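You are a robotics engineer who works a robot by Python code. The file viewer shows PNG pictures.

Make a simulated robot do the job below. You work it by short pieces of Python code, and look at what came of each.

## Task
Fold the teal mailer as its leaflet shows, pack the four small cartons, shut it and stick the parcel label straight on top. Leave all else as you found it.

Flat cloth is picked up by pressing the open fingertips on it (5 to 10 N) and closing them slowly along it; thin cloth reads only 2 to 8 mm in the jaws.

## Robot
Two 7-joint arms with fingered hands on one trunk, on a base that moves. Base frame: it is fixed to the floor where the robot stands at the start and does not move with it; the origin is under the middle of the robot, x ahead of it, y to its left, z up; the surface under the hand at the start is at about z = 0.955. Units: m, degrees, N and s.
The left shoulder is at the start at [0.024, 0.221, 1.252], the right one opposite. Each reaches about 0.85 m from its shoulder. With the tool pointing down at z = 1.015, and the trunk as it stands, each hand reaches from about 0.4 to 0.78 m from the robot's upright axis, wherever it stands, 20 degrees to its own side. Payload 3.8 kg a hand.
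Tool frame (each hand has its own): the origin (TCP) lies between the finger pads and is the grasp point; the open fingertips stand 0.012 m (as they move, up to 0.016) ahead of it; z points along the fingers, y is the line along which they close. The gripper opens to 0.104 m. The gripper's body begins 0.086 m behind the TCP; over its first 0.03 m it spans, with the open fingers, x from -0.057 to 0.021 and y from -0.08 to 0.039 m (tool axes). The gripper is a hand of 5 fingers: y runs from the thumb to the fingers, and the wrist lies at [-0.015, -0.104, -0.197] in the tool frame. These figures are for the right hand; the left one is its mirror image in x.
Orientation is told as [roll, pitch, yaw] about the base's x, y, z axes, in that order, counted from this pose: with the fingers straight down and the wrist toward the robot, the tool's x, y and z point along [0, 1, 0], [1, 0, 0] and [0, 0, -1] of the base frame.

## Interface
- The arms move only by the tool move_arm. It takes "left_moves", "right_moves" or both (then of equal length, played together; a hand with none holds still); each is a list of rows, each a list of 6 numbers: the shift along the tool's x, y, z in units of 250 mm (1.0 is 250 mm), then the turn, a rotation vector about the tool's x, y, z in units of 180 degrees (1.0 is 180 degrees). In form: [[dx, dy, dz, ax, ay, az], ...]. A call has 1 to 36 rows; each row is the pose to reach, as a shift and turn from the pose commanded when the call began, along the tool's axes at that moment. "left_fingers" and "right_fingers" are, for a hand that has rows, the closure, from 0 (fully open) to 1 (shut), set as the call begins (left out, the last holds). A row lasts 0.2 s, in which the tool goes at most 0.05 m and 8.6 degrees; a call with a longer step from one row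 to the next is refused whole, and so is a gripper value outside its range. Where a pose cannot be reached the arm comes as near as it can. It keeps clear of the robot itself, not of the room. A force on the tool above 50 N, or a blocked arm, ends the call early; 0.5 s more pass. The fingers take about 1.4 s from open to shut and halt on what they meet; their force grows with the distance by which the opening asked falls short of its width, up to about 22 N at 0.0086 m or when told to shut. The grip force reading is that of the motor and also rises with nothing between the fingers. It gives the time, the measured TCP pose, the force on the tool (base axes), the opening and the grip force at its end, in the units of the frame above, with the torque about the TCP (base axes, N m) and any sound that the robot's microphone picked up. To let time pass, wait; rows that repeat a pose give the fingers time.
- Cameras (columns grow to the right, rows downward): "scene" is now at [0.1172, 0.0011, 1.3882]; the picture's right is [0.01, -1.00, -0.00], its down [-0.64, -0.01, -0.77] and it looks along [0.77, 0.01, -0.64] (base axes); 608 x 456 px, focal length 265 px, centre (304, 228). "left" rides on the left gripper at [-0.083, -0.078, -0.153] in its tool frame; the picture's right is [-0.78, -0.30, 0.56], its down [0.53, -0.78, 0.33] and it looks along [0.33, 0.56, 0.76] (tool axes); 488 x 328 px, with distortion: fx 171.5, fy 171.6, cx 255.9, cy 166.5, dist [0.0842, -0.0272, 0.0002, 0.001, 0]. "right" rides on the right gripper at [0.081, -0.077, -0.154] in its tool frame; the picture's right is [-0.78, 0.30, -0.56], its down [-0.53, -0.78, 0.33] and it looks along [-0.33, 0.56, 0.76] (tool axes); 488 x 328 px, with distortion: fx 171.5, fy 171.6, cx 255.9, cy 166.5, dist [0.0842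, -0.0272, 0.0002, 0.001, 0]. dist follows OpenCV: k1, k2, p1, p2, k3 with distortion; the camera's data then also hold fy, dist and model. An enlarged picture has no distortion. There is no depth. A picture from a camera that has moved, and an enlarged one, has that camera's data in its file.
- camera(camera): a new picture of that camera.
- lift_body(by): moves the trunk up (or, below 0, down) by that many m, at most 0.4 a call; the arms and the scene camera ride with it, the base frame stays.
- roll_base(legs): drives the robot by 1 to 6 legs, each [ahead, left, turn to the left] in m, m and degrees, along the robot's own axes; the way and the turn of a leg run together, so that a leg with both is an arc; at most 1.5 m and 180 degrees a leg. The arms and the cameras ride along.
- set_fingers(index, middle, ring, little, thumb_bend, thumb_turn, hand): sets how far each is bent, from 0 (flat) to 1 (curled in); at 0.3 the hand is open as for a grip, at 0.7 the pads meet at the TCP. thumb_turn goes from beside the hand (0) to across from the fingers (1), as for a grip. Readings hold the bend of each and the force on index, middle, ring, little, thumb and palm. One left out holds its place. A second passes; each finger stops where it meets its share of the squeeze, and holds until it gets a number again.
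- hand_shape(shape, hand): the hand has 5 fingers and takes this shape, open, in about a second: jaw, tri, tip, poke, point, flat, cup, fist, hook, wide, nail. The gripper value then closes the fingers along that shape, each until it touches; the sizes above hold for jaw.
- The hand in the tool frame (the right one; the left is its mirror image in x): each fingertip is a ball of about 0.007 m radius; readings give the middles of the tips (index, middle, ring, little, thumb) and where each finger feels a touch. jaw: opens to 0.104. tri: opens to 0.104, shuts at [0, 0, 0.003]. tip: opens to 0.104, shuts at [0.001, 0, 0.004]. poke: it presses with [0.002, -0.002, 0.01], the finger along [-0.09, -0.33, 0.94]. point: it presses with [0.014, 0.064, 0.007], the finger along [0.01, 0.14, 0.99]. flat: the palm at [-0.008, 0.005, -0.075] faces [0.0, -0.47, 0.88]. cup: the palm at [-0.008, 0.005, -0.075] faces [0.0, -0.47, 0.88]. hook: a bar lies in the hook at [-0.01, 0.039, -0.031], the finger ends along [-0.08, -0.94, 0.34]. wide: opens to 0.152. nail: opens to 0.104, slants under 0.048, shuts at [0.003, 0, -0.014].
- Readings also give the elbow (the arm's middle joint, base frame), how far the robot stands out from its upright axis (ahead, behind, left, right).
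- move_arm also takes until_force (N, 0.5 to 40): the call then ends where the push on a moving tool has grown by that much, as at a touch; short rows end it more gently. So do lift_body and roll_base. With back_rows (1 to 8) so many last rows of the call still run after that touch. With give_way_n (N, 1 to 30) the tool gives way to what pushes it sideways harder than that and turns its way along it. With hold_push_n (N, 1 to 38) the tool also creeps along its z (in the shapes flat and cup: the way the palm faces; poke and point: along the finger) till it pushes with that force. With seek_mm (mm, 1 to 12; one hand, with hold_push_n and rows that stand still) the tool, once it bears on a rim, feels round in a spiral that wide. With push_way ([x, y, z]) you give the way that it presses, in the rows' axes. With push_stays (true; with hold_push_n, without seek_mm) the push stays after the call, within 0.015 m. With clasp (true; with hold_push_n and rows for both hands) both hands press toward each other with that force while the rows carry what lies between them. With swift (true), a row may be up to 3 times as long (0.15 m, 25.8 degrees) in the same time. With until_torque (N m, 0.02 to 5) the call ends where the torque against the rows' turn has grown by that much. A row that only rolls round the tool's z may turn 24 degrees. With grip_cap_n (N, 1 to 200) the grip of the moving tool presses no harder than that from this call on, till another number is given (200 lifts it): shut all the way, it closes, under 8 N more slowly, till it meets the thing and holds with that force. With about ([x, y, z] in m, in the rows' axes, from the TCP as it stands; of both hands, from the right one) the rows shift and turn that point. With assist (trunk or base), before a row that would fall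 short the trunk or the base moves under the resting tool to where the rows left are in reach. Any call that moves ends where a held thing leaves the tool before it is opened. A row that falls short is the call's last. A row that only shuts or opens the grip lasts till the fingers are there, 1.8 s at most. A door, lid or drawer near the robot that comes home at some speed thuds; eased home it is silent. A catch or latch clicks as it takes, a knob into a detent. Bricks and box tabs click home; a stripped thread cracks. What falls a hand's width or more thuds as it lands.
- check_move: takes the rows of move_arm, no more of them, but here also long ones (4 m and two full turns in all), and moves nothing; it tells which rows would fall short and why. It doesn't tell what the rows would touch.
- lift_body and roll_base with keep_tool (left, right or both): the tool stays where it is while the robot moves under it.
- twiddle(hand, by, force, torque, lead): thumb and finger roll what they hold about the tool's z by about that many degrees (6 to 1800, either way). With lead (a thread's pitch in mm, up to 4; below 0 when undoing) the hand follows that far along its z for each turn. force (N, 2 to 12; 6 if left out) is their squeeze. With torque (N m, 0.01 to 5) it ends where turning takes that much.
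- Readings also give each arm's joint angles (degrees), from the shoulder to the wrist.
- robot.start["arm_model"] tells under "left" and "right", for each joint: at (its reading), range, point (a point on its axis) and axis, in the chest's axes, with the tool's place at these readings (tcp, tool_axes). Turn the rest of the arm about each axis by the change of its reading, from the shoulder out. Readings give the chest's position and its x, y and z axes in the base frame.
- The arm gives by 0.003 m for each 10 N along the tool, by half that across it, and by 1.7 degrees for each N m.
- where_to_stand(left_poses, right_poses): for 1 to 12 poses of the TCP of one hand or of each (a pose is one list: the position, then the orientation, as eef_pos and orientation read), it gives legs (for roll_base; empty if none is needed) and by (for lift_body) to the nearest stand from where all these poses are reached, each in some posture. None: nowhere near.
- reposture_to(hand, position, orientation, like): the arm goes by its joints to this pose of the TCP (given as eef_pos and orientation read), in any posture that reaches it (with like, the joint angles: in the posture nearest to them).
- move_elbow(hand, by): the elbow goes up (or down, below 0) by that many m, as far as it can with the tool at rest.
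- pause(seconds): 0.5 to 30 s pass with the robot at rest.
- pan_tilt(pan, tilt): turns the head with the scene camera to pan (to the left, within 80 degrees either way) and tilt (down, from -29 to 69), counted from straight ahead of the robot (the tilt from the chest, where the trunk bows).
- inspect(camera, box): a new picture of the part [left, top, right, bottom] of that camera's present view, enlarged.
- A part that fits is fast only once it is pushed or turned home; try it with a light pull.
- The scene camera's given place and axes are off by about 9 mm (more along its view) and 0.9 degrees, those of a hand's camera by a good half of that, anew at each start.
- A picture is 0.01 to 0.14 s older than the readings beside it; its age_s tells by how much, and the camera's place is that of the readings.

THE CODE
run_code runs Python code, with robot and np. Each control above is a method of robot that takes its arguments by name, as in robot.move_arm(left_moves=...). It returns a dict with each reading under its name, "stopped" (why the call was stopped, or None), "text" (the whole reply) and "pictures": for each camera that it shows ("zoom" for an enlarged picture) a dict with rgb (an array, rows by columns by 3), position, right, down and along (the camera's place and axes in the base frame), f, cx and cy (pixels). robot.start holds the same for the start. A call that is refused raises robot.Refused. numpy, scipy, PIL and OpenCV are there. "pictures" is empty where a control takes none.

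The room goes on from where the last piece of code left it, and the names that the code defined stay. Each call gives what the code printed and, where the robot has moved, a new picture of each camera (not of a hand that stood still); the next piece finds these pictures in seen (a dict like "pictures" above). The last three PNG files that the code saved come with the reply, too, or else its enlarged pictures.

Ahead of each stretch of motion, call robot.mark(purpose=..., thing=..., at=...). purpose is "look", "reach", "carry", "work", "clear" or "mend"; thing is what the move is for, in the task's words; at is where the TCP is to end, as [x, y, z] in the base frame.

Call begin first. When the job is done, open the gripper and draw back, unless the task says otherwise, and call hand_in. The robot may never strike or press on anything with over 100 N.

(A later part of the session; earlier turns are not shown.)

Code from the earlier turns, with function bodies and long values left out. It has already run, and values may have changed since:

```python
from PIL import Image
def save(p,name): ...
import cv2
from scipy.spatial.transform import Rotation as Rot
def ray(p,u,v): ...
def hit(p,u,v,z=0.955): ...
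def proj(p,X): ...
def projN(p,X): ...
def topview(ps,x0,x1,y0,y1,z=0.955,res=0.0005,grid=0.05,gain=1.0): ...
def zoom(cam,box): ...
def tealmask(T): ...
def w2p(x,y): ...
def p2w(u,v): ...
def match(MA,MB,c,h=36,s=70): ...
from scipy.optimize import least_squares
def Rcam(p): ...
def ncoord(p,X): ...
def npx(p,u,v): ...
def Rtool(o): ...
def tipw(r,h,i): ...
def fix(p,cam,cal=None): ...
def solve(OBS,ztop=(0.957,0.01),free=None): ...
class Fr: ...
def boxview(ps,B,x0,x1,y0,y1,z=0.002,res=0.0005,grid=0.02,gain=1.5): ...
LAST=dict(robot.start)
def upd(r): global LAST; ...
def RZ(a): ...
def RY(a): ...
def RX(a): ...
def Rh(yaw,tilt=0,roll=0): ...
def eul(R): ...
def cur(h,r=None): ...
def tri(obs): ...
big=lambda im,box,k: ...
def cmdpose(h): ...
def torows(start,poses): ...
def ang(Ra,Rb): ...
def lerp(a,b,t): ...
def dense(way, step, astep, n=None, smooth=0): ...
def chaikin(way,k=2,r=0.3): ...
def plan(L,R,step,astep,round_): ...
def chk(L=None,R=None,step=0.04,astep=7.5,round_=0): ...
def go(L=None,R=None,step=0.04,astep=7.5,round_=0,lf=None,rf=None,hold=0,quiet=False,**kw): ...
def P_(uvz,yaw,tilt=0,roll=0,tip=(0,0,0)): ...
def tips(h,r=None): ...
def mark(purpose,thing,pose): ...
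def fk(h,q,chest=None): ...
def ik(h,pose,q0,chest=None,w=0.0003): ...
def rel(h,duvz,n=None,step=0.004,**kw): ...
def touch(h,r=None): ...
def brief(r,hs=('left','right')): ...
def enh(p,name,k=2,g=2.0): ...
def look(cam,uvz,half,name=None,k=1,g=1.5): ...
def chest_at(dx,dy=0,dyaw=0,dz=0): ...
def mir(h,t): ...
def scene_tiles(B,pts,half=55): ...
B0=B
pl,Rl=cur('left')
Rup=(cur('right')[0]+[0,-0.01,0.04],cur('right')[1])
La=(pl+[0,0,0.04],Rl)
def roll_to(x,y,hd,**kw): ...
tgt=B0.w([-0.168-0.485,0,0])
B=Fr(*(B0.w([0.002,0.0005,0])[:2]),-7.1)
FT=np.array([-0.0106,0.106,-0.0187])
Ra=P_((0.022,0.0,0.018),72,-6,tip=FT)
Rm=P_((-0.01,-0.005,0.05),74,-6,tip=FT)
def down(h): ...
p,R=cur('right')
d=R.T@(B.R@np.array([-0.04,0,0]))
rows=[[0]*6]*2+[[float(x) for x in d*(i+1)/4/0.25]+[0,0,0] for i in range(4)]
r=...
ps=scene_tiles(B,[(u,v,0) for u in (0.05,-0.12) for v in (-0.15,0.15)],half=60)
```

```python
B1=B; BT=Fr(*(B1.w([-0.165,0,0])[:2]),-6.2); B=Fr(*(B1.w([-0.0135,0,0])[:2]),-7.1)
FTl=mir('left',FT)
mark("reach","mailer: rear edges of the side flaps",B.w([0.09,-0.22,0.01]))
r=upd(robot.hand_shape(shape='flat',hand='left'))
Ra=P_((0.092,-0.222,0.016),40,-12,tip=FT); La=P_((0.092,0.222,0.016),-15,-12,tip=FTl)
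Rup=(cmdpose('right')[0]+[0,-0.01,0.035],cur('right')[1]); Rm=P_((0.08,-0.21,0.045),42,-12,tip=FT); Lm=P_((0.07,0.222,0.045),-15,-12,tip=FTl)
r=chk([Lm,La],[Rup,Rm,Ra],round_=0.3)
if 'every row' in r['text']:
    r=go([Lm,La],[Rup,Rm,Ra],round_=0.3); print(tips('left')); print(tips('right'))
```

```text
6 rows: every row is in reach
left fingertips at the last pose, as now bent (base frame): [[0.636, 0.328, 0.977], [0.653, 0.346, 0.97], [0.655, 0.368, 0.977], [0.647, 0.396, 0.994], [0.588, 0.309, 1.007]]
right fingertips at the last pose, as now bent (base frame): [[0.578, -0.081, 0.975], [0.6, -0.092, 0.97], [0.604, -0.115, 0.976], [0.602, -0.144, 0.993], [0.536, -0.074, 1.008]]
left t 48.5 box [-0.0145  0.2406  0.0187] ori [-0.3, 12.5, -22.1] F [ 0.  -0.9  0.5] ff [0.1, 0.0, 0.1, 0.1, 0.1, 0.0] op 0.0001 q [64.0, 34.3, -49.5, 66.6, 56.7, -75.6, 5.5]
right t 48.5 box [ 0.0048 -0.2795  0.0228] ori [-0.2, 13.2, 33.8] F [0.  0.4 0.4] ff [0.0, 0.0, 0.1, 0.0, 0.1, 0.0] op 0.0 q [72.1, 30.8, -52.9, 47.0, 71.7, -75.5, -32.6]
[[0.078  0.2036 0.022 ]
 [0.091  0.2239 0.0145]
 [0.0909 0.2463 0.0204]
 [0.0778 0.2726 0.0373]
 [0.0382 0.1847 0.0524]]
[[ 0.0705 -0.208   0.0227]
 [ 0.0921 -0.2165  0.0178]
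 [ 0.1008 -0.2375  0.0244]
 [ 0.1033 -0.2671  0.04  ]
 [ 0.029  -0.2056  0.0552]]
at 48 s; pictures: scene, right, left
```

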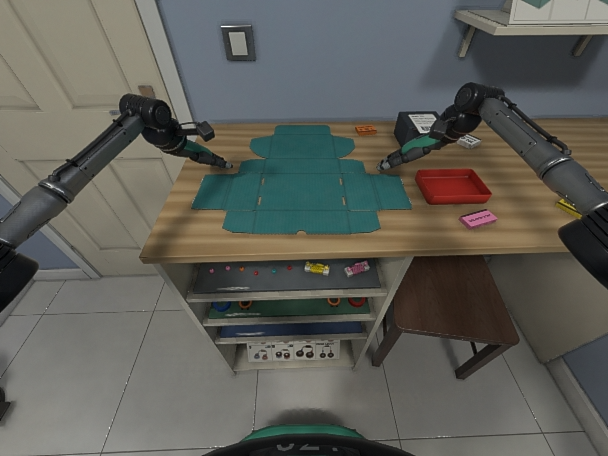

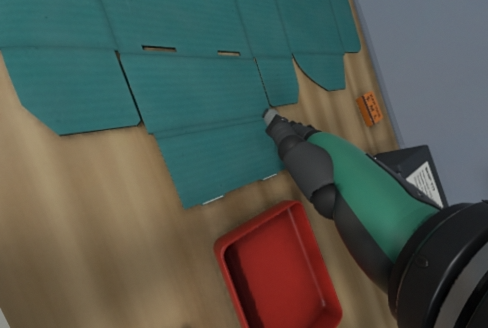

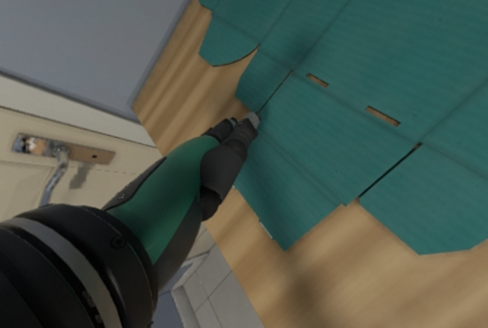

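```python
def movetip(h,tip,target_w):
    p,R=cur(h); return (np.array(target_w)-R@tip,R)
La=movetip('left',FTl,B.w([0.088,0.223,0.007])); Ra=movetip('right',FT,B.w([0.088,-0.219,0.007]))
r=go([La],[Ra],step=0.006); print(tips('left')[1],tips('right')[1])
mark("carry","mailer: slide it over the table's front edge",BT.w([0.0,-0.27,0.015]))
zl=tips('left')[1][2]; zr_=tips('right')[1][2]
La=movetip('left',FTl,BT.w([0.0745,0.223,zl])); Ra=movetip('right',FT,BT.w([0.0745,-0.219,zr_]))
P,n=plan([La],[Ra],0.014,7,0)
dn=down('right'); print(dn,down('left'))
r=upd(robot.move_arm(left_moves=[[0]*6]*2+torows(cur('left'),P['left']),right_moves=[[0]*6]*2+torows(cur('right'),P['right']),hold_push_n=2.5,push_way=dn))
B=BT; brief(r); print(tips('left')[1],tips('right')[1])
ps=scene_tiles(B,[(u,v,0) for u in (0.25,0.05,-0.10) for v in (-0.18,0,0.18)],half=65)
Image.fromarray(boxview(ps,B,-0.18,0.38,-0.30,0.30,z=0.0028)).save('a.png')
```

```text
left t 49.5 box [-0.0211  0.2403  0.0119] ori [0.1, 12.0, -22.0] F [ 1.  -0.9 -0.3] ff [0.0, 0.0, 0.1, 0.0, 0.0, 0.0] op 0.0001 q [62.6, 35.1, -49.5, 68.3, 56.2, -74.8, 6.4]
right t 49.5 box [-0.0019 -0.2825  0.012 ] ori [-0.5, 13.4, 33.6] F [ 0.3 -0.8 -0.8] ff [0.0, 0.3, 0.0, 0.0, 0.0, 0.1] op 0.0 q [71.1, 33.1, -55.7, 50.0, 73.8, -73.6, -31.1]
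   touch [None, [-0.0097, 0.1082, -0.0125], None, None, None]
[0.0844 0.2237 0.0087] [ 0.0855 -0.2198  0.0067]
[0.008488963233156191, 0.23174790349415733, 0.9727388378847064] [-0.0017071887535960797, 0.20791169081775934, 0.9781461109301921]
left t 52.8 box [-0.0305  0.2426  0.0054] ori [0.2, 11.4, -21.9] F [ 0.7 -0.   4.6] ff [0.0, 3.7, 0.0, 0.0, 0.0, 0.1] op 0.0001 q [40.3, 63.1, -43.0, 115.1, 58.5, -74.0, 27.0]
   touch [None, [0.01, 0.1083, -0.0166], None, None, None]
right t 52.8 box [-0.0151 -0.2798  0.0097] ori [-0.6, 12.7, 33.1] F [1.  0.1 3.5] ff [0.0, 3.9, 0.0, 0.1, 0.0, 0.0] op 0.0 q [49.9, 64.7, -50.4, 103.8, 76.2, -69.5, -8.0]
   touch [None, [-0.01, 0.1063, -0.0144], None, None, None]
[0.0773 0.223  0.0045] [ 0.0751 -0.2183  0.0058]
at 53 s; pictures: scene, right, left, a.png
```

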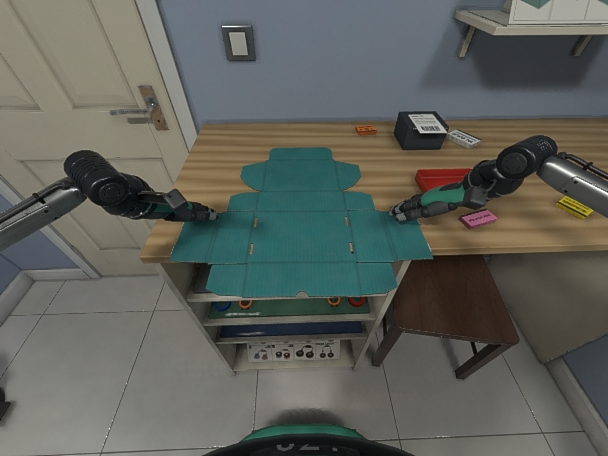

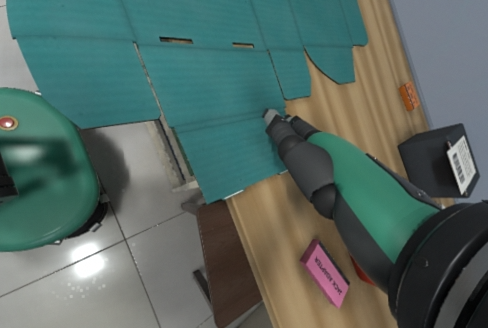

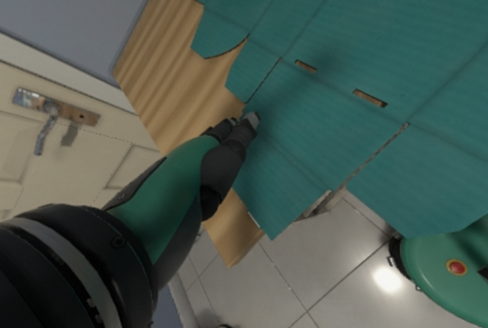

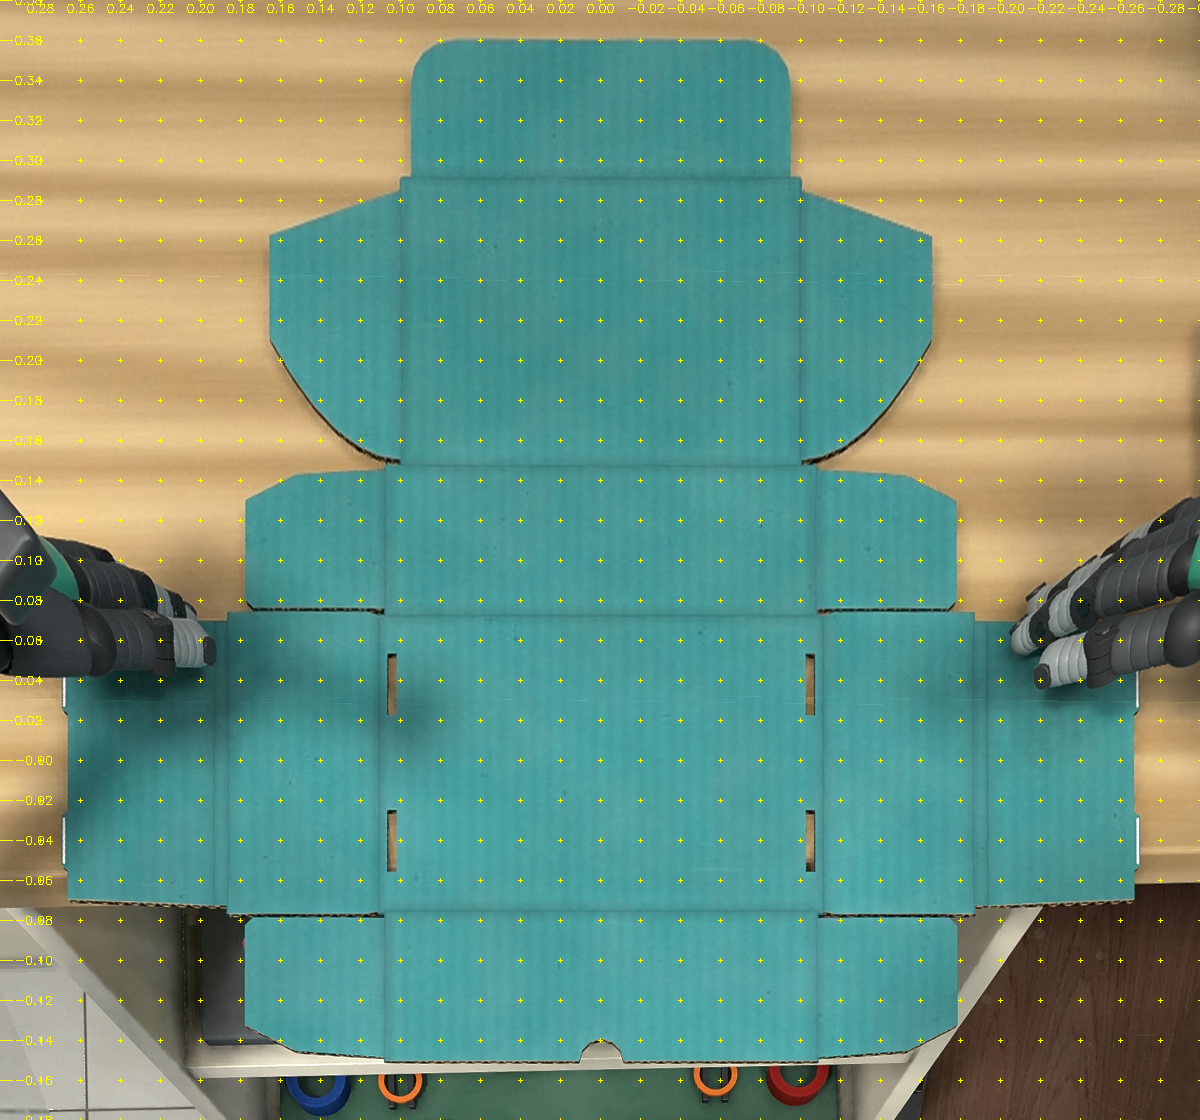

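```python
B=Fr(*(BT.w([-0.001,0,0])[:2]),-6.25)
FLAT=np.array([[0.0107,0.093,-0.0209],[-0.0106,0.106,-0.0187],[-0.0312,0.097,-0.0243],[-0.0539,0.0738,-0.0348],[0.0399,0.0575,-0.0469]])
def flat(h): return FLAT*([-1,1,1] if h=='left' else [1,1,1])
ZH=0.002  # hinge height in box frame
def pushpose(h,hinge,e,n,r,side,R,tipsT,ref=1,gap=0.008,use=(0,1,2,3)):
    # panel from hinge point along e, outer normal n; ref tip at radius r; nearest tip at gap from the mid plane
    Rb=B.R.T@R; off=(tipsT-tipsT[ref])@Rb.T
    m=min(off[i]@n for i in use)
    c=np.array(hinge)+r*np.array(e)+np.array(side)+(gap-m)*np.array(n)
    return B.w(c)-R@tipsT[ref],R
def front_pose(th,r=0.055,gap=0.008):
    t=np.radians(th); k=np.clip(th/90,0,1)
    R=B.R@Rh(-62+20*k,33-16*k)
    return pushpose('left',(-0.0737,0,ZH),np.array([-np.cos(t),0,np.sin(t)]),np.array([-np.sin(t),0,-np.cos(t)]),r,(0,0.03,0),R,flat('left'),gap=gap)
Lu=front_pose(0,r=0.06,gap=0.022)
Lw=[(cmdpose('left')[0]+[0,0,0.03],cur('left')[1]),P_((-0.06,0.19,0.05),-40,10,tip=FTl),P_((-0.175,0.14,0.035),-62,30,tip=FTl),P_((-0.185,0.10,-0.022),-62,33,tip=FTl),Lu]
Rhold=P_((0.025,-0.015,0.016),94,-3,tip=FT)
Rw=[(cmdpose('right')[0]+[0,0,0.03],cur('right')[1]),P_((0.03,-0.04,0.045),90,-3,tip=FT),Rhold]
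r=chk(Lw,Rw,round_=0.3)
r=chk(Lw+[front_pose(t) for t in range(0,130,15)],None)
q=LAST['left_joint angles']
for pz in Lw+[front_pose(t) for t in range(0,130,30)]:
    q,e1,e2=ik('left',pz,q); print(q.round(0),round(e1,4),B.l(fk('left',q)[2][5]).round(3),B.l(pz[0]+pz[1]@[-0.083,-0.078,-0.153]).round(3))
```

```text
12 rows: every row is in reach
left fingertips at the last pose, as now bent (base frame): [[0.228, 0.202, 0.938], [0.252, 0.2, 0.94], [0.27, 0.217, 0.937], [0.281, 0.249, 0.935], [0.184, 0.233, 0.935]]
right fingertips at the last pose, as now bent (base frame): [[0.384, 0.129, 0.976], [0.405, 0.139, 0.971], [0.427, 0.129, 0.975], [0.449, 0.108, 0.988], [0.354, 0.093, 1.001]]
18 rows: left hand would fall short: row 16, 17 (row 16: joint 4 at its end (1 is at the shoulder); short by 0.009 m and 2.0 degrees; another posture of the arm reaches the last pose; with assist the robot looks for a place from which the rows are in reach)
left fingertips at the last pose, as now bent (base frame): [[0.306, 0.185, 1.015], [0.331, 0.191, 1.014], [0.341, 0.213, 1.015], [0.341, 0.247, 1.019], [0.256, 0.198, 1.026]]
[ 43.  63. -42. 116.  61. -78.  27.] 0.0 [-0.087  0.273  0.248] [-0.097  0.175  0.199]
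[ 38. 106. -64. 139.  77. -15.  -0.] 0.0 [-0.24   0.347  0.189] [-0.277  0.25   0.15 ]
[  9. 105. -63. 131.  30.  30.  19.] 0.0 [-0.299  0.382  0.084] [-0.364  0.296  0.059]
[  6.  88. -66. 124.  31.  26.   9.] 0.0 [-0.31   0.344  0.013] [-0.374  0.257 -0.01 ]
[ 20.  75. -70. 123.  26.  11.  16.] 0.0 [-0.258  0.274  0.015] [-0.323  0.187 -0.008]
[ 23.  76. -71. 125.  25.  10.  19.] 0.0 [-0.253  0.274  0.029] [-0.318  0.187  0.006]
[ -9.  77. -37. 136.  14.  -6.  31.] 0.0 [-0.278  0.254  0.077] [-0.334  0.162  0.05 ]
[  58.   83. -100.  144.   -8.  -20.   67.] 0.0042 [-0.281  0.233  0.122] [-0.332  0.134  0.095]
[ 115.   68. -147.  144.   -0.  -29.   85.] 0.015 [-0.252  0.21   0.158] [-0.31   0.104  0.132]
[ 115.   65. -145.  143.    1.  -33.   85.] 0.0 [-0.242  0.203  0.165] [-0.279  0.104  0.13 ]
at 53 s; pictures: scene
```

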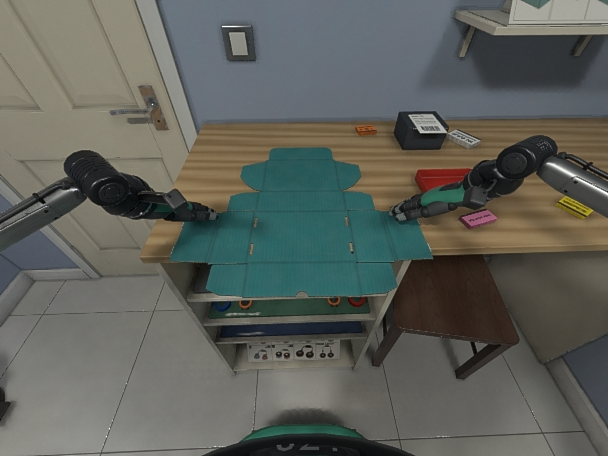

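```python
def front_pose(th,r=0.055,gap=0.008):
    t=np.radians(th)
    R=B.R@Rh(-64,29)
    return pushpose('left',(-0.0737,0,ZH),np.array([-np.cos(t),0,np.sin(t)]),np.array([-np.sin(t),0,-np.cos(t)]),r,(0,0.03,0),R,flat('left'),gap=gap,ref=2)
Lu=front_pose(0,r=0.052,gap=0.022)
Lw=[(cmdpose('left')[0]+[0,0,0.03],cur('left')[1]),P_((-0.05,0.19,0.04),-45,15,tip=FTl),P_((-0.18,0.12,0.035),-64,29,tip=FTl),P_((-0.195,0.08,-0.024),-64,29,tip=FTl),Lu]
r=chk(Lw+[front_pose(t) for t in range(0,130,10)],None)
if 'every row' in r['text']:
    mark("reach","mailer's front wall and floor",Lu)
    r=go(Lw,Rw,round_=0.3,step=0.035); print(tips('left')); print(tips('right'))
    mark("work","hold the mailer's floor down",Rhold)
    r=upd(robot.move_arm(right_moves=[[0]*6]*8,hold_push_n=10,push_way=down('right'),push_stays=True)); brief(r,['right']); print(tips('right'))
```

```text
17 rows: every row is in reach
left fingertips at the last pose, as now bent (base frame): [[0.285, 0.178, 1.015], [0.31, 0.175, 1.017], [0.328, 0.191, 1.015], [0.34, 0.223, 1.014], [0.243, 0.211, 1.016]]
left t 56.7 box [-0.1858  0.0801 -0.0869] ori [-1.1, -28.4, -69.8] F [ 0.2 -0.8  0.1] ff [0.1, 0.0, 0.3, 0.0, 0.0, 0.0] op 0.0001 q [-27.0, 34.6, -7.7, 126.0, 80.5, -44.1, -63.9]
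   touch [None, None, [0.033, 0.05, -0.0749], None, None]
right t 56.7 box [ 0.0207 -0.1211  0.0021] ori [0.5, 3.3, 88.1] F [-0.8 -0.8 -0.5] ff [0.0, 0.0, 0.0, 0.0, 0.0, 0.0] op 0.0 q [58.7, 34.8, -53.7, 79.4, 89.8, -82.2, -60.8]
[[-0.1637  0.01   -0.0195]
 [-0.1382  0.0092 -0.0203]
 [-0.1228  0.0277 -0.0203]
 [-0.1144  0.0605 -0.0206]
 [-0.2098  0.0376 -0.0183]]
[[ 0.0027 -0.025   0.021 ]
 [ 0.0225 -0.0142  0.0162]
 [ 0.0446 -0.0208  0.0205]
 [ 0.0701 -0.0389  0.0326]
 [-0.0232 -0.0642  0.046 ]]
right t 58.9 box [ 0.0208 -0.1204 -0.0117] ori [0.1, 1.5, 87.9] F [-0.9 -1.2  7.3] ff [0.2, 7.1, 0.5, 0.0, 0.0, 0.1] op 0.0 q [56.8, 34.7, -53.2, 78.5, 90.1, -80.2, -63.0]
   touch [None, [-0.011, 0.1092, -0.0179], [-0.0317, 0.0983, -0.0181], None, None]
[[ 0.003  -0.0252  0.0104]
 [ 0.0236 -0.0111  0.0084]
 [ 0.0463 -0.02    0.0097]
 [ 0.0703 -0.0393  0.0216]
 [-0.0231 -0.0648  0.0337]]
at 59 s; pictures: scene, right, left
```

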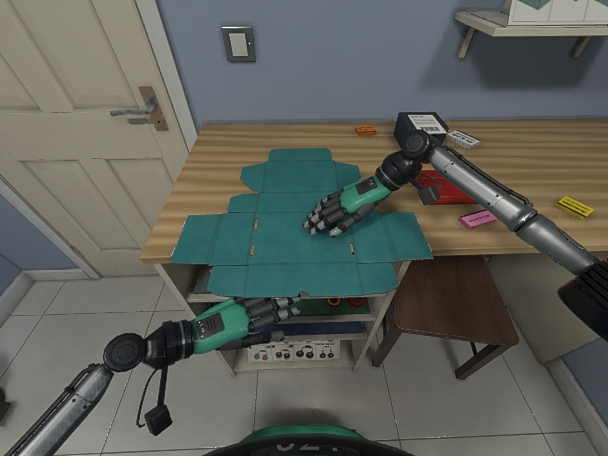

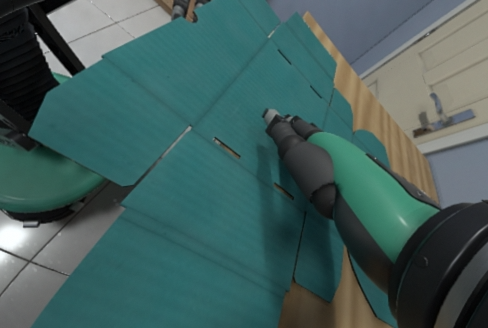

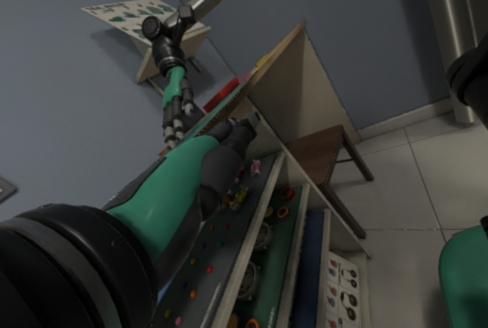

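```python
mark("work","mailer's front wall: fold up",front_pose(105))
r=go([front_pose(t) for t in range(10,106,5)],None,step=0.011,hold=3); touch('left'); print(tips('left')); brief(r,['right'])
look('scene',(-0.03,0,0.03),90,'a.png',1.5); look('right',(-0.07,0,0.04),120,'b.png',1.5);
```

```text
left t 62.0 box [-0.1419  0.0829 -0.0072] ori [0.2, -29.1, -70.7] F [-6.7  1.3 -4.7] ff [0.0, 0.1, 0.1, 8.4, 0.0, 0.0] op 0.0001 q [-15.9, 38.4, -5.3, 130.9, 79.0, -50.1, -48.6]
   touch [None, None, None, [0.0595, 0.0819, -0.036], None]
left touch [None, None, None, [0.0595, 0.0819, -0.036], None] | tips [-0.0413, 0.0567, -0.0465] [-0.0119, 0.0959, -0.0246] meanF [-7.3727  1.9188 -5.15  ]
[[-0.1217  0.0129  0.0609]
 [-0.0962  0.0119  0.0606]
 [-0.081   0.0294  0.0617]
 [-0.0721  0.0632  0.0608]
 [-0.1676  0.0406  0.0609]]
right t 62.0 box [ 0.0231 -0.1189  0.0034] ori [-0.1, 0.3, 86.2] F [ 7.7  0.8 12.4] ff [3.2, 11.6, 0.0, 0.0, 0.0, 0.0] op 0.0 q [57.2, 35.2, -51.9, 79.4, 90.9, -80.1, -61.0]
   touch [[0.0151, 0.0965, -0.019], [-0.0124, 0.104, -0.0136], None, None, None]
at 62 s; pictures: scene, right, left, a.png, b.png
```

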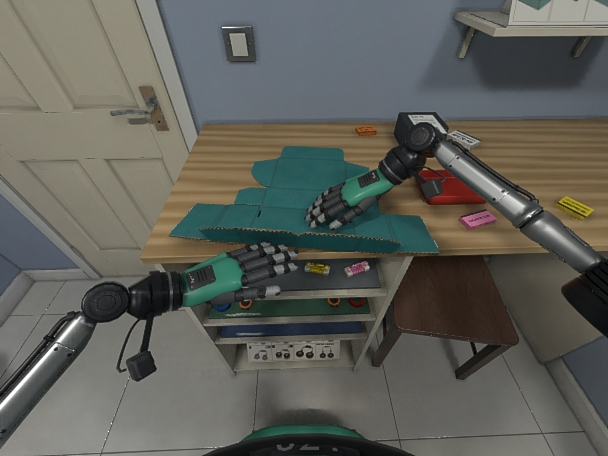

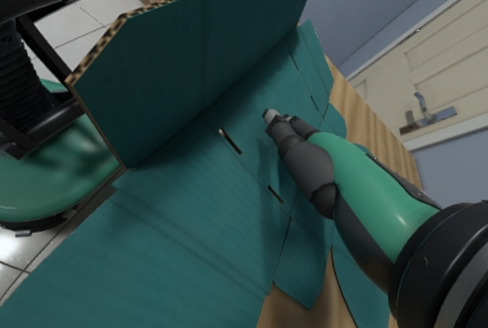

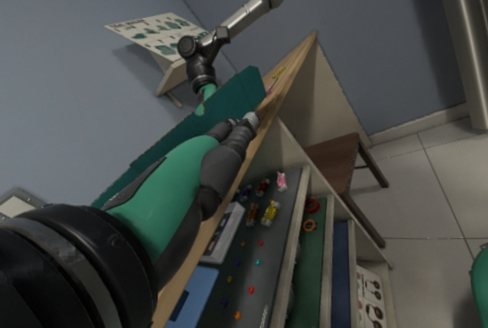

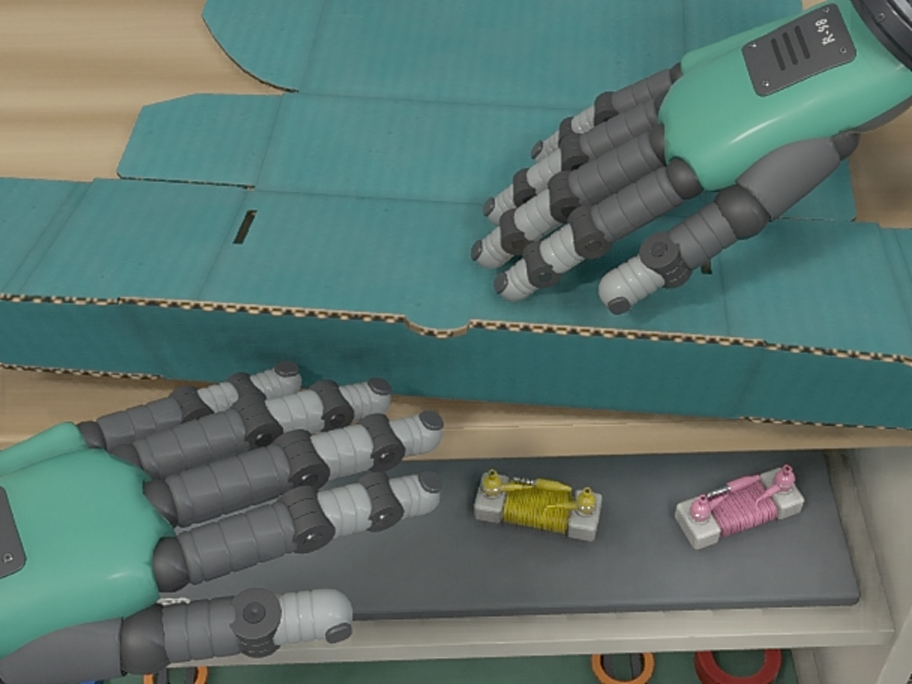

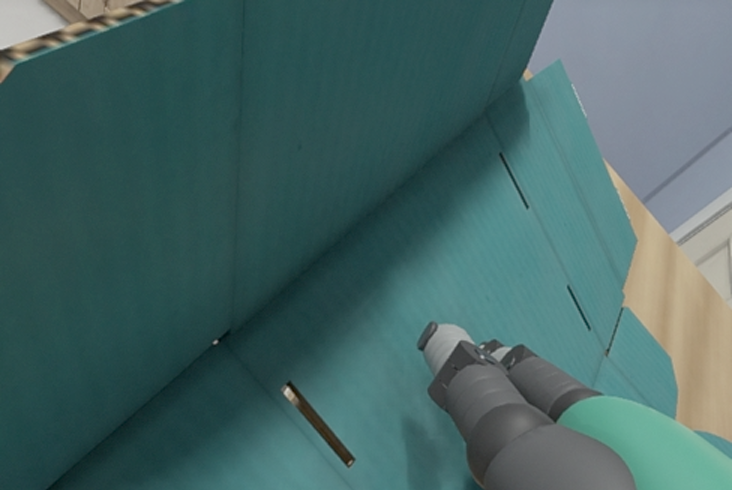

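```python
A_,W_=0.0737,0.111
def sym(pts): return pts+[(u,-v) for u,v in pts[::-1]]
PAN={ # name: parent, hinge point(u,v), outward dir(u,v), outline
 'base':(None,None,None,[(A_,W_),(-A_,W_),(-A_,-W_),(A_,-W_)]),
 'front':('base',(-A_,0),(-1,0),sym([(-A_,.108),(-.149,.108),(-.149,.011),(-.141,.008),(-.138,0.0001)])),
 'back':('base',(A_,0),(1,0),sym([(A_,.108),(.1485,.108)])),
 'lid':('back',(.1485,0),(1,0),sym([(.1485,.1),(.2925,.1)])),
 'tuck':('lid',(.2925,0),(1,0),sym([(.2925,.0945),(.342,.0945),(.355,.089),(.361,.075)]))}
for S,s in (('L',1),('R',-1)):
    m=lambda P:[(u,v*s) for u,v in P]
    PAN['earF'+S]=('front',(0,.108*s),(0,s),m([(-.077,.108),(-.077,.174),(-.081,.178),(-.131,.178),(-.1435,.153),(-.147,.108)]))
    PAN['earB'+S]=('back',(0,.108*s),(0,s),m([(.077,.108),(.077,.174),(.081,.178),(.131,.178),(.1435,.153),(.147,.108)]))
    PAN['side'+S]=('base',(0,W_*s),(0,s),m([(.0755,W_),(.0755,.187),(-.0755,.187),(-.0755,W_)]))
    PAN['strip'+S]=('side'+S,(0,.187*s),(0,s),m([(.071,.187),(.071,.193),(-.071,.193),(-.071,.187)]))
    PAN['inner'+S]=('strip'+S,(0,.193*s),(0,s),m([(.071,.193),(.0683,.266),(.053,.266),(.051,.269),(.026,.269),(.024,.266),(-.024,.266),(-.026,.269),(-.051,.269),(-.053,.266),(-.0683,.266),(-.071,.193)]))
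    PAN['wing'+S]=('lid',(0,.1*s),(0,s),m([(.151,.1),(.154,.115),(.163,.131),(.182,.148),(.211,.1655),(.263,.1655),(.285,.1)]))
ST=dict(x=B.o[0],y=B.o[1],z=0.9568,yaw=B.yaw,pitch=0,roll=0,**{k:0. for k in PAN if k!='base'})
def frames(st):
    T={}; M=np.eye(4); M[:3,:3]=RZ(st['yaw'])@RY(st['pitch'])@RX(st['roll']); M[:3,3]=[st['x'],st['y'],st['z']]; T['base']=M
    for k,(par,hp,d,_) in PAN.items():
        if par is None: continue
        ax=np.cross([d[0],d[1],0],[0,0,1.]); Rj=Rot.from_rotvec(ax*np.radians(st[k])).as_matrix(); p=np.array([hp[0],hp[1],0.])
        M=np.eye(4); M[:3,:3]=Rj; M[:3,3]=p-Rj@p; T[k]=T[par]@M
    return T
def mp(T,k,u,v,w=0.0): return (T[k]@np.array([u,v,w,1.]))[:3]
SLOTS=[[(u0,v0),(u1,v0),(u1,v1),(u0,v1)] for u0,u1 in ((.024,.054),(-.024,-.054)) for v0,v1 in ((.1025,.107),(-.1025,-.107))]
def overlay(p,st,k=1.5,g=1.5,col=(255,60,60),only=None):
    im=cv2.resize(np.clip(255*(p['rgb']/255.)**(1/g),0,255).astype(np.uint8),None,fx=k,fy=k,interpolation=cv2.INTER_CUBIC); T=frames(st)
    polys=[(n,v[3]) for n,v in PAN.items() if only is None or n in only]+[('base',s) for s in SLOTS]
    for n,P in polys:
        for a,b in zip(P,P[1:]+P[:1]):
            X=np.array([mp(T,n,*(np.array(a)*(1-t)+np.array(b)*t),0.0005) for t in np.linspace(0,1,6)]); u,v,w=projN(p,X)
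            if (w>0.02).all() and np.abs(u).max()<3000 and np.abs(v).max()<3000:
                cv2.polylines(im,[np.round(np.stack([u*k-.5,v*k-.5],1)*8).astype(np.int32)],False,col,1,cv2.LINE_AA,3)
    return im
def fit(obs,free,st=None,verbose=True):
    # obs: (pic,(px,py),(panel,u,v[,w]))  or (pic,(px,py),(panel,u,v),(panel,u,v)) for a point on a line
    st=dict(st or ST); sc={k:(0.001 if k in 'xyz' else 1.) for k in free}
    def res(x):
        s=dict(st); s.update({k:v*sc[k] for k,v in zip(free,x)}); T=frames(s); r=[]
        for o in obs:
            og,d=ray(o[0],*o[1]); X=mp(T,*o[2])
            if len(o)==3:
                e=np.cross(d,X-og); r+=list(e*1000)
            else:
                Y=mp(T,*o[3]); n=np.cross(d,Y-X); n/=np.linalg.norm(n); r+=[n@(X-og)*1000,0,0]
        return np.r_[r,(x-x0)*0.003]
    x0=np.array([st[k]/sc[k] for k in free],float); s=least_squares(res,x0)
    st.update({k:float(v*sc[k]) for k,v in zip(free,s.x)})
    if verbose: print({k:round(st[k],4 if k in 'xyz' else 1) for k in free},'res mm',np.linalg.norm(s.fun[:3*len(obs)].reshape(-1,3),axis=1).round(1))
    return st
def sv(im,name): Image.fromarray(im).save(name)
z1=look('scene',(0.03,0.08,0.02),90,'a.png',2); z2=look('scene',(0.03,-0.10,0.02),90,'b.png',2)
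```

```text
at 62 s; pictures: a.png, b.png
```

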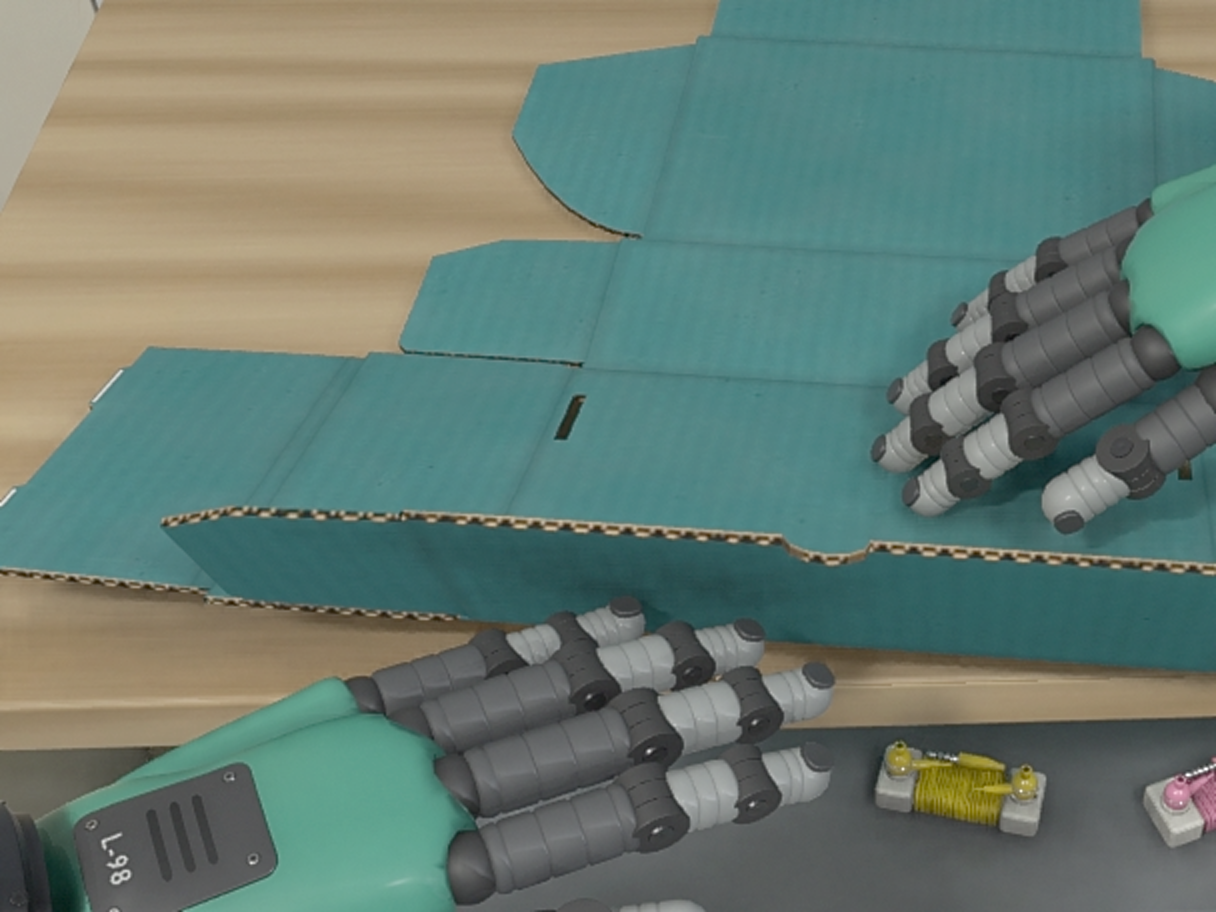

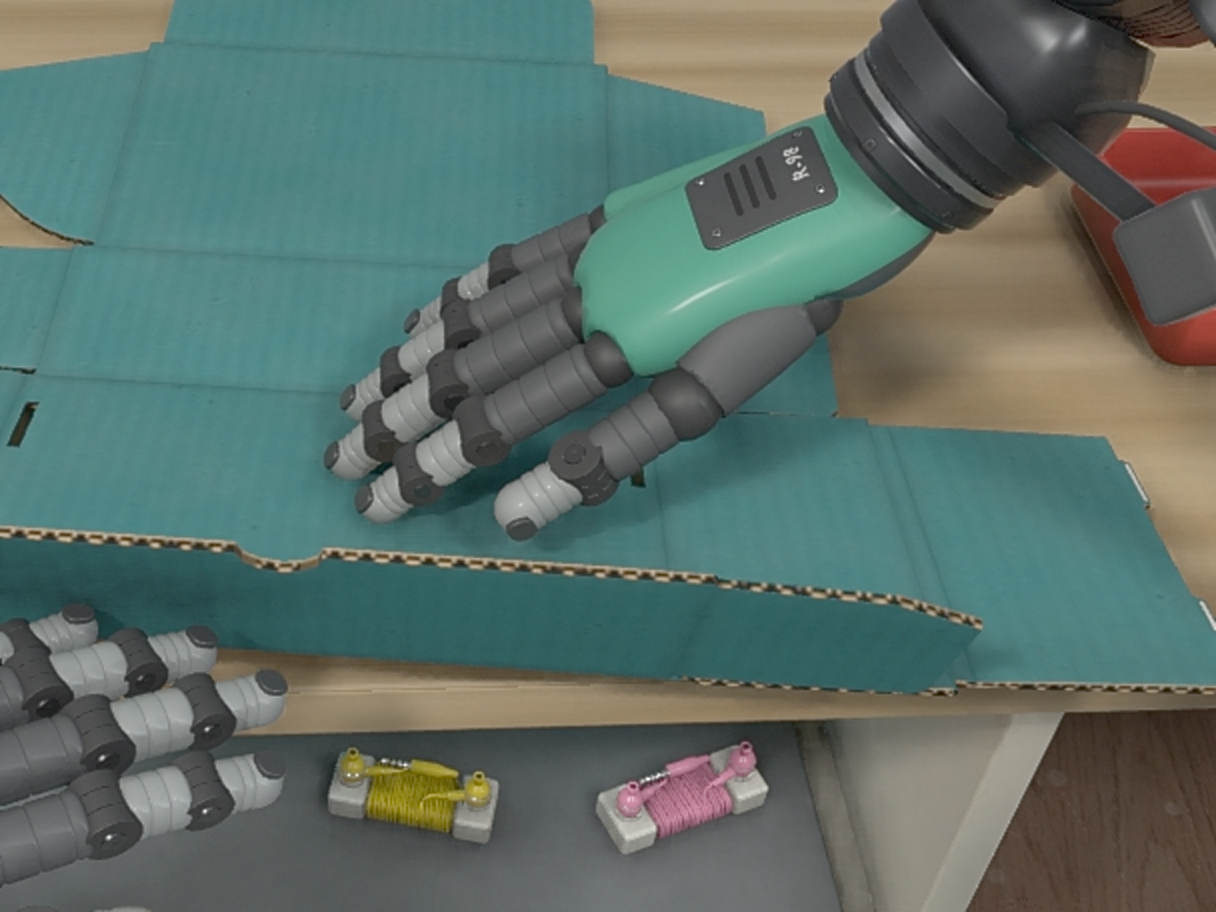

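```python
def O(p,k,lst): return [(p,(x/k,y/k),*m) for x,y,*m in lst]
obs=O(z1,2,[(697,37,('lid',.2925,.1,.001)),(1154,58,('lid',.2925,-.1,.001)),(537,65,('wingL',.263,.1655,.001)),(513,133,('wingL',.211,.1655,.001)),(434,257,('earBL',.131,.178,.001)),(149,347,('innerL',.0683,.266,.001)),(369,352,('sideL',.0755,.187,.001)),(570,417,('base',.039,.1048,.001)),(163,524,('earFL',-.131,.178)),(404,515,('front',-.149,.108)),(783,539,('front',-.149,.011)),(872,546,('front',-.149,-.011)),(207,598,('sideL',-.0755,.187))])+O(z2,2,[(1104,437,('innerR',.0683,-.266,.001)),(866,420,('sideR',.0755,-.187,.001)),(716,580,('front',-.149,-.108)),(981,626,('earFR',-.131,-.178)),(956,693,('sideR',-.0755,-.187)),(763,112,('wingR',.263,-.1655,.001))])
s0=dict(ST,front=70)
s1=fit(obs,['x','y','z','yaw','pitch','roll','front','back','lid'],s0)
print(B.l([s1['x'],s1['y'],s1['z']]))
sv(overlay(z1,s1,2),'a.png')
```

```text
{'x': 0.3949, 'y': 0.1507, 'z': 0.9748, 'yaw': -11.9, 'pitch': 13.2, 'roll': -0.1, 'front': 56.0, 'back': 12.8, 'lid': 0.0} res mm [0.7 0.7 0.7 1.3 0.8 0.4 0.7 0.8 0.4 0.5 0.4 0.3 0.4 2.  0.6 0.4 1.4 0.3 0.7]
[ 0.0115 -0.0034  0.0198]
at 62 s; pictures: a.png
```

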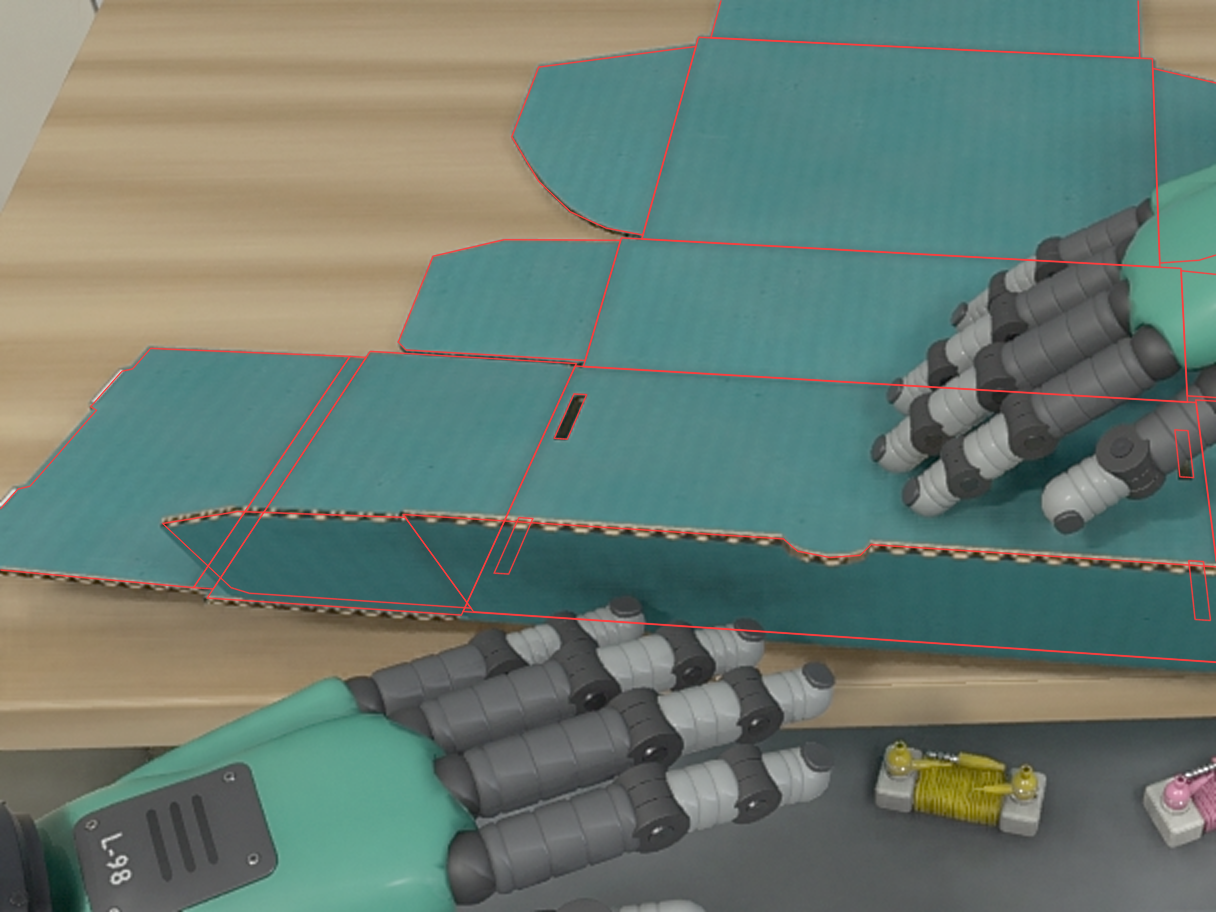

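```python
p,R=cur('left'); X=p+R@np.array(LAST['left_touch'][3]); T=frames(s1); print('contact in front panel',np.linalg.inv(T['front'])@np.r_[X,1])
mark("mend","mailer: let the floor settle",p+B.R@[-0.05,0,-0.02])
r=rel('left',[-0.055,0,-0.025],step=0.012,hold=2); brief(r,['right']); print(tips('right'))
z1=look('scene',(0.03,0.08,0.02),90,'a.png',2); z2=look('scene',(0.03,-0.10,0.02),90,'b.png',2)
```

```text
contact in front panel [-0.1033  0.0552 -0.0002  1.    ]
left t 64.2 box [-0.1947  0.0837 -0.0335] ori [0.0, -29.2, -70.2] F [-0.7  0.3 -1.1] ff [0.1, 0.0, 0.0, 1.6, 0.1, 0.1] op 0.0001 q [-30.9, 38.4, -2.0, 135.7, 79.8, -44.8, -56.3]
   touch [None, None, None, [0.0595, 0.0816, -0.0423], None]
right t 64.2 box [ 0.0214 -0.122  -0.006 ] ori [0.4, 2.0, 87.9] F [-0.9 -0.8  4.8] ff [0.0, 5.1, 0.1, 0.1, 0.0, 0.0] op 0.0 q [57.3, 34.7, -53.0, 79.0, 89.9, -81.0, -62.1]
   touch [None, [-0.0067, 0.105, -0.0131], None, None, None]
[[ 0.0026 -0.0265  0.0152]
 [ 0.0192 -0.0171  0.0083]
 [ 0.0469 -0.0214  0.0143]
 [ 0.0711 -0.0406  0.0263]
 [-0.0224 -0.0659  0.0391]]
at 64 s; pictures: scene, right, left, a.png, b.png
```

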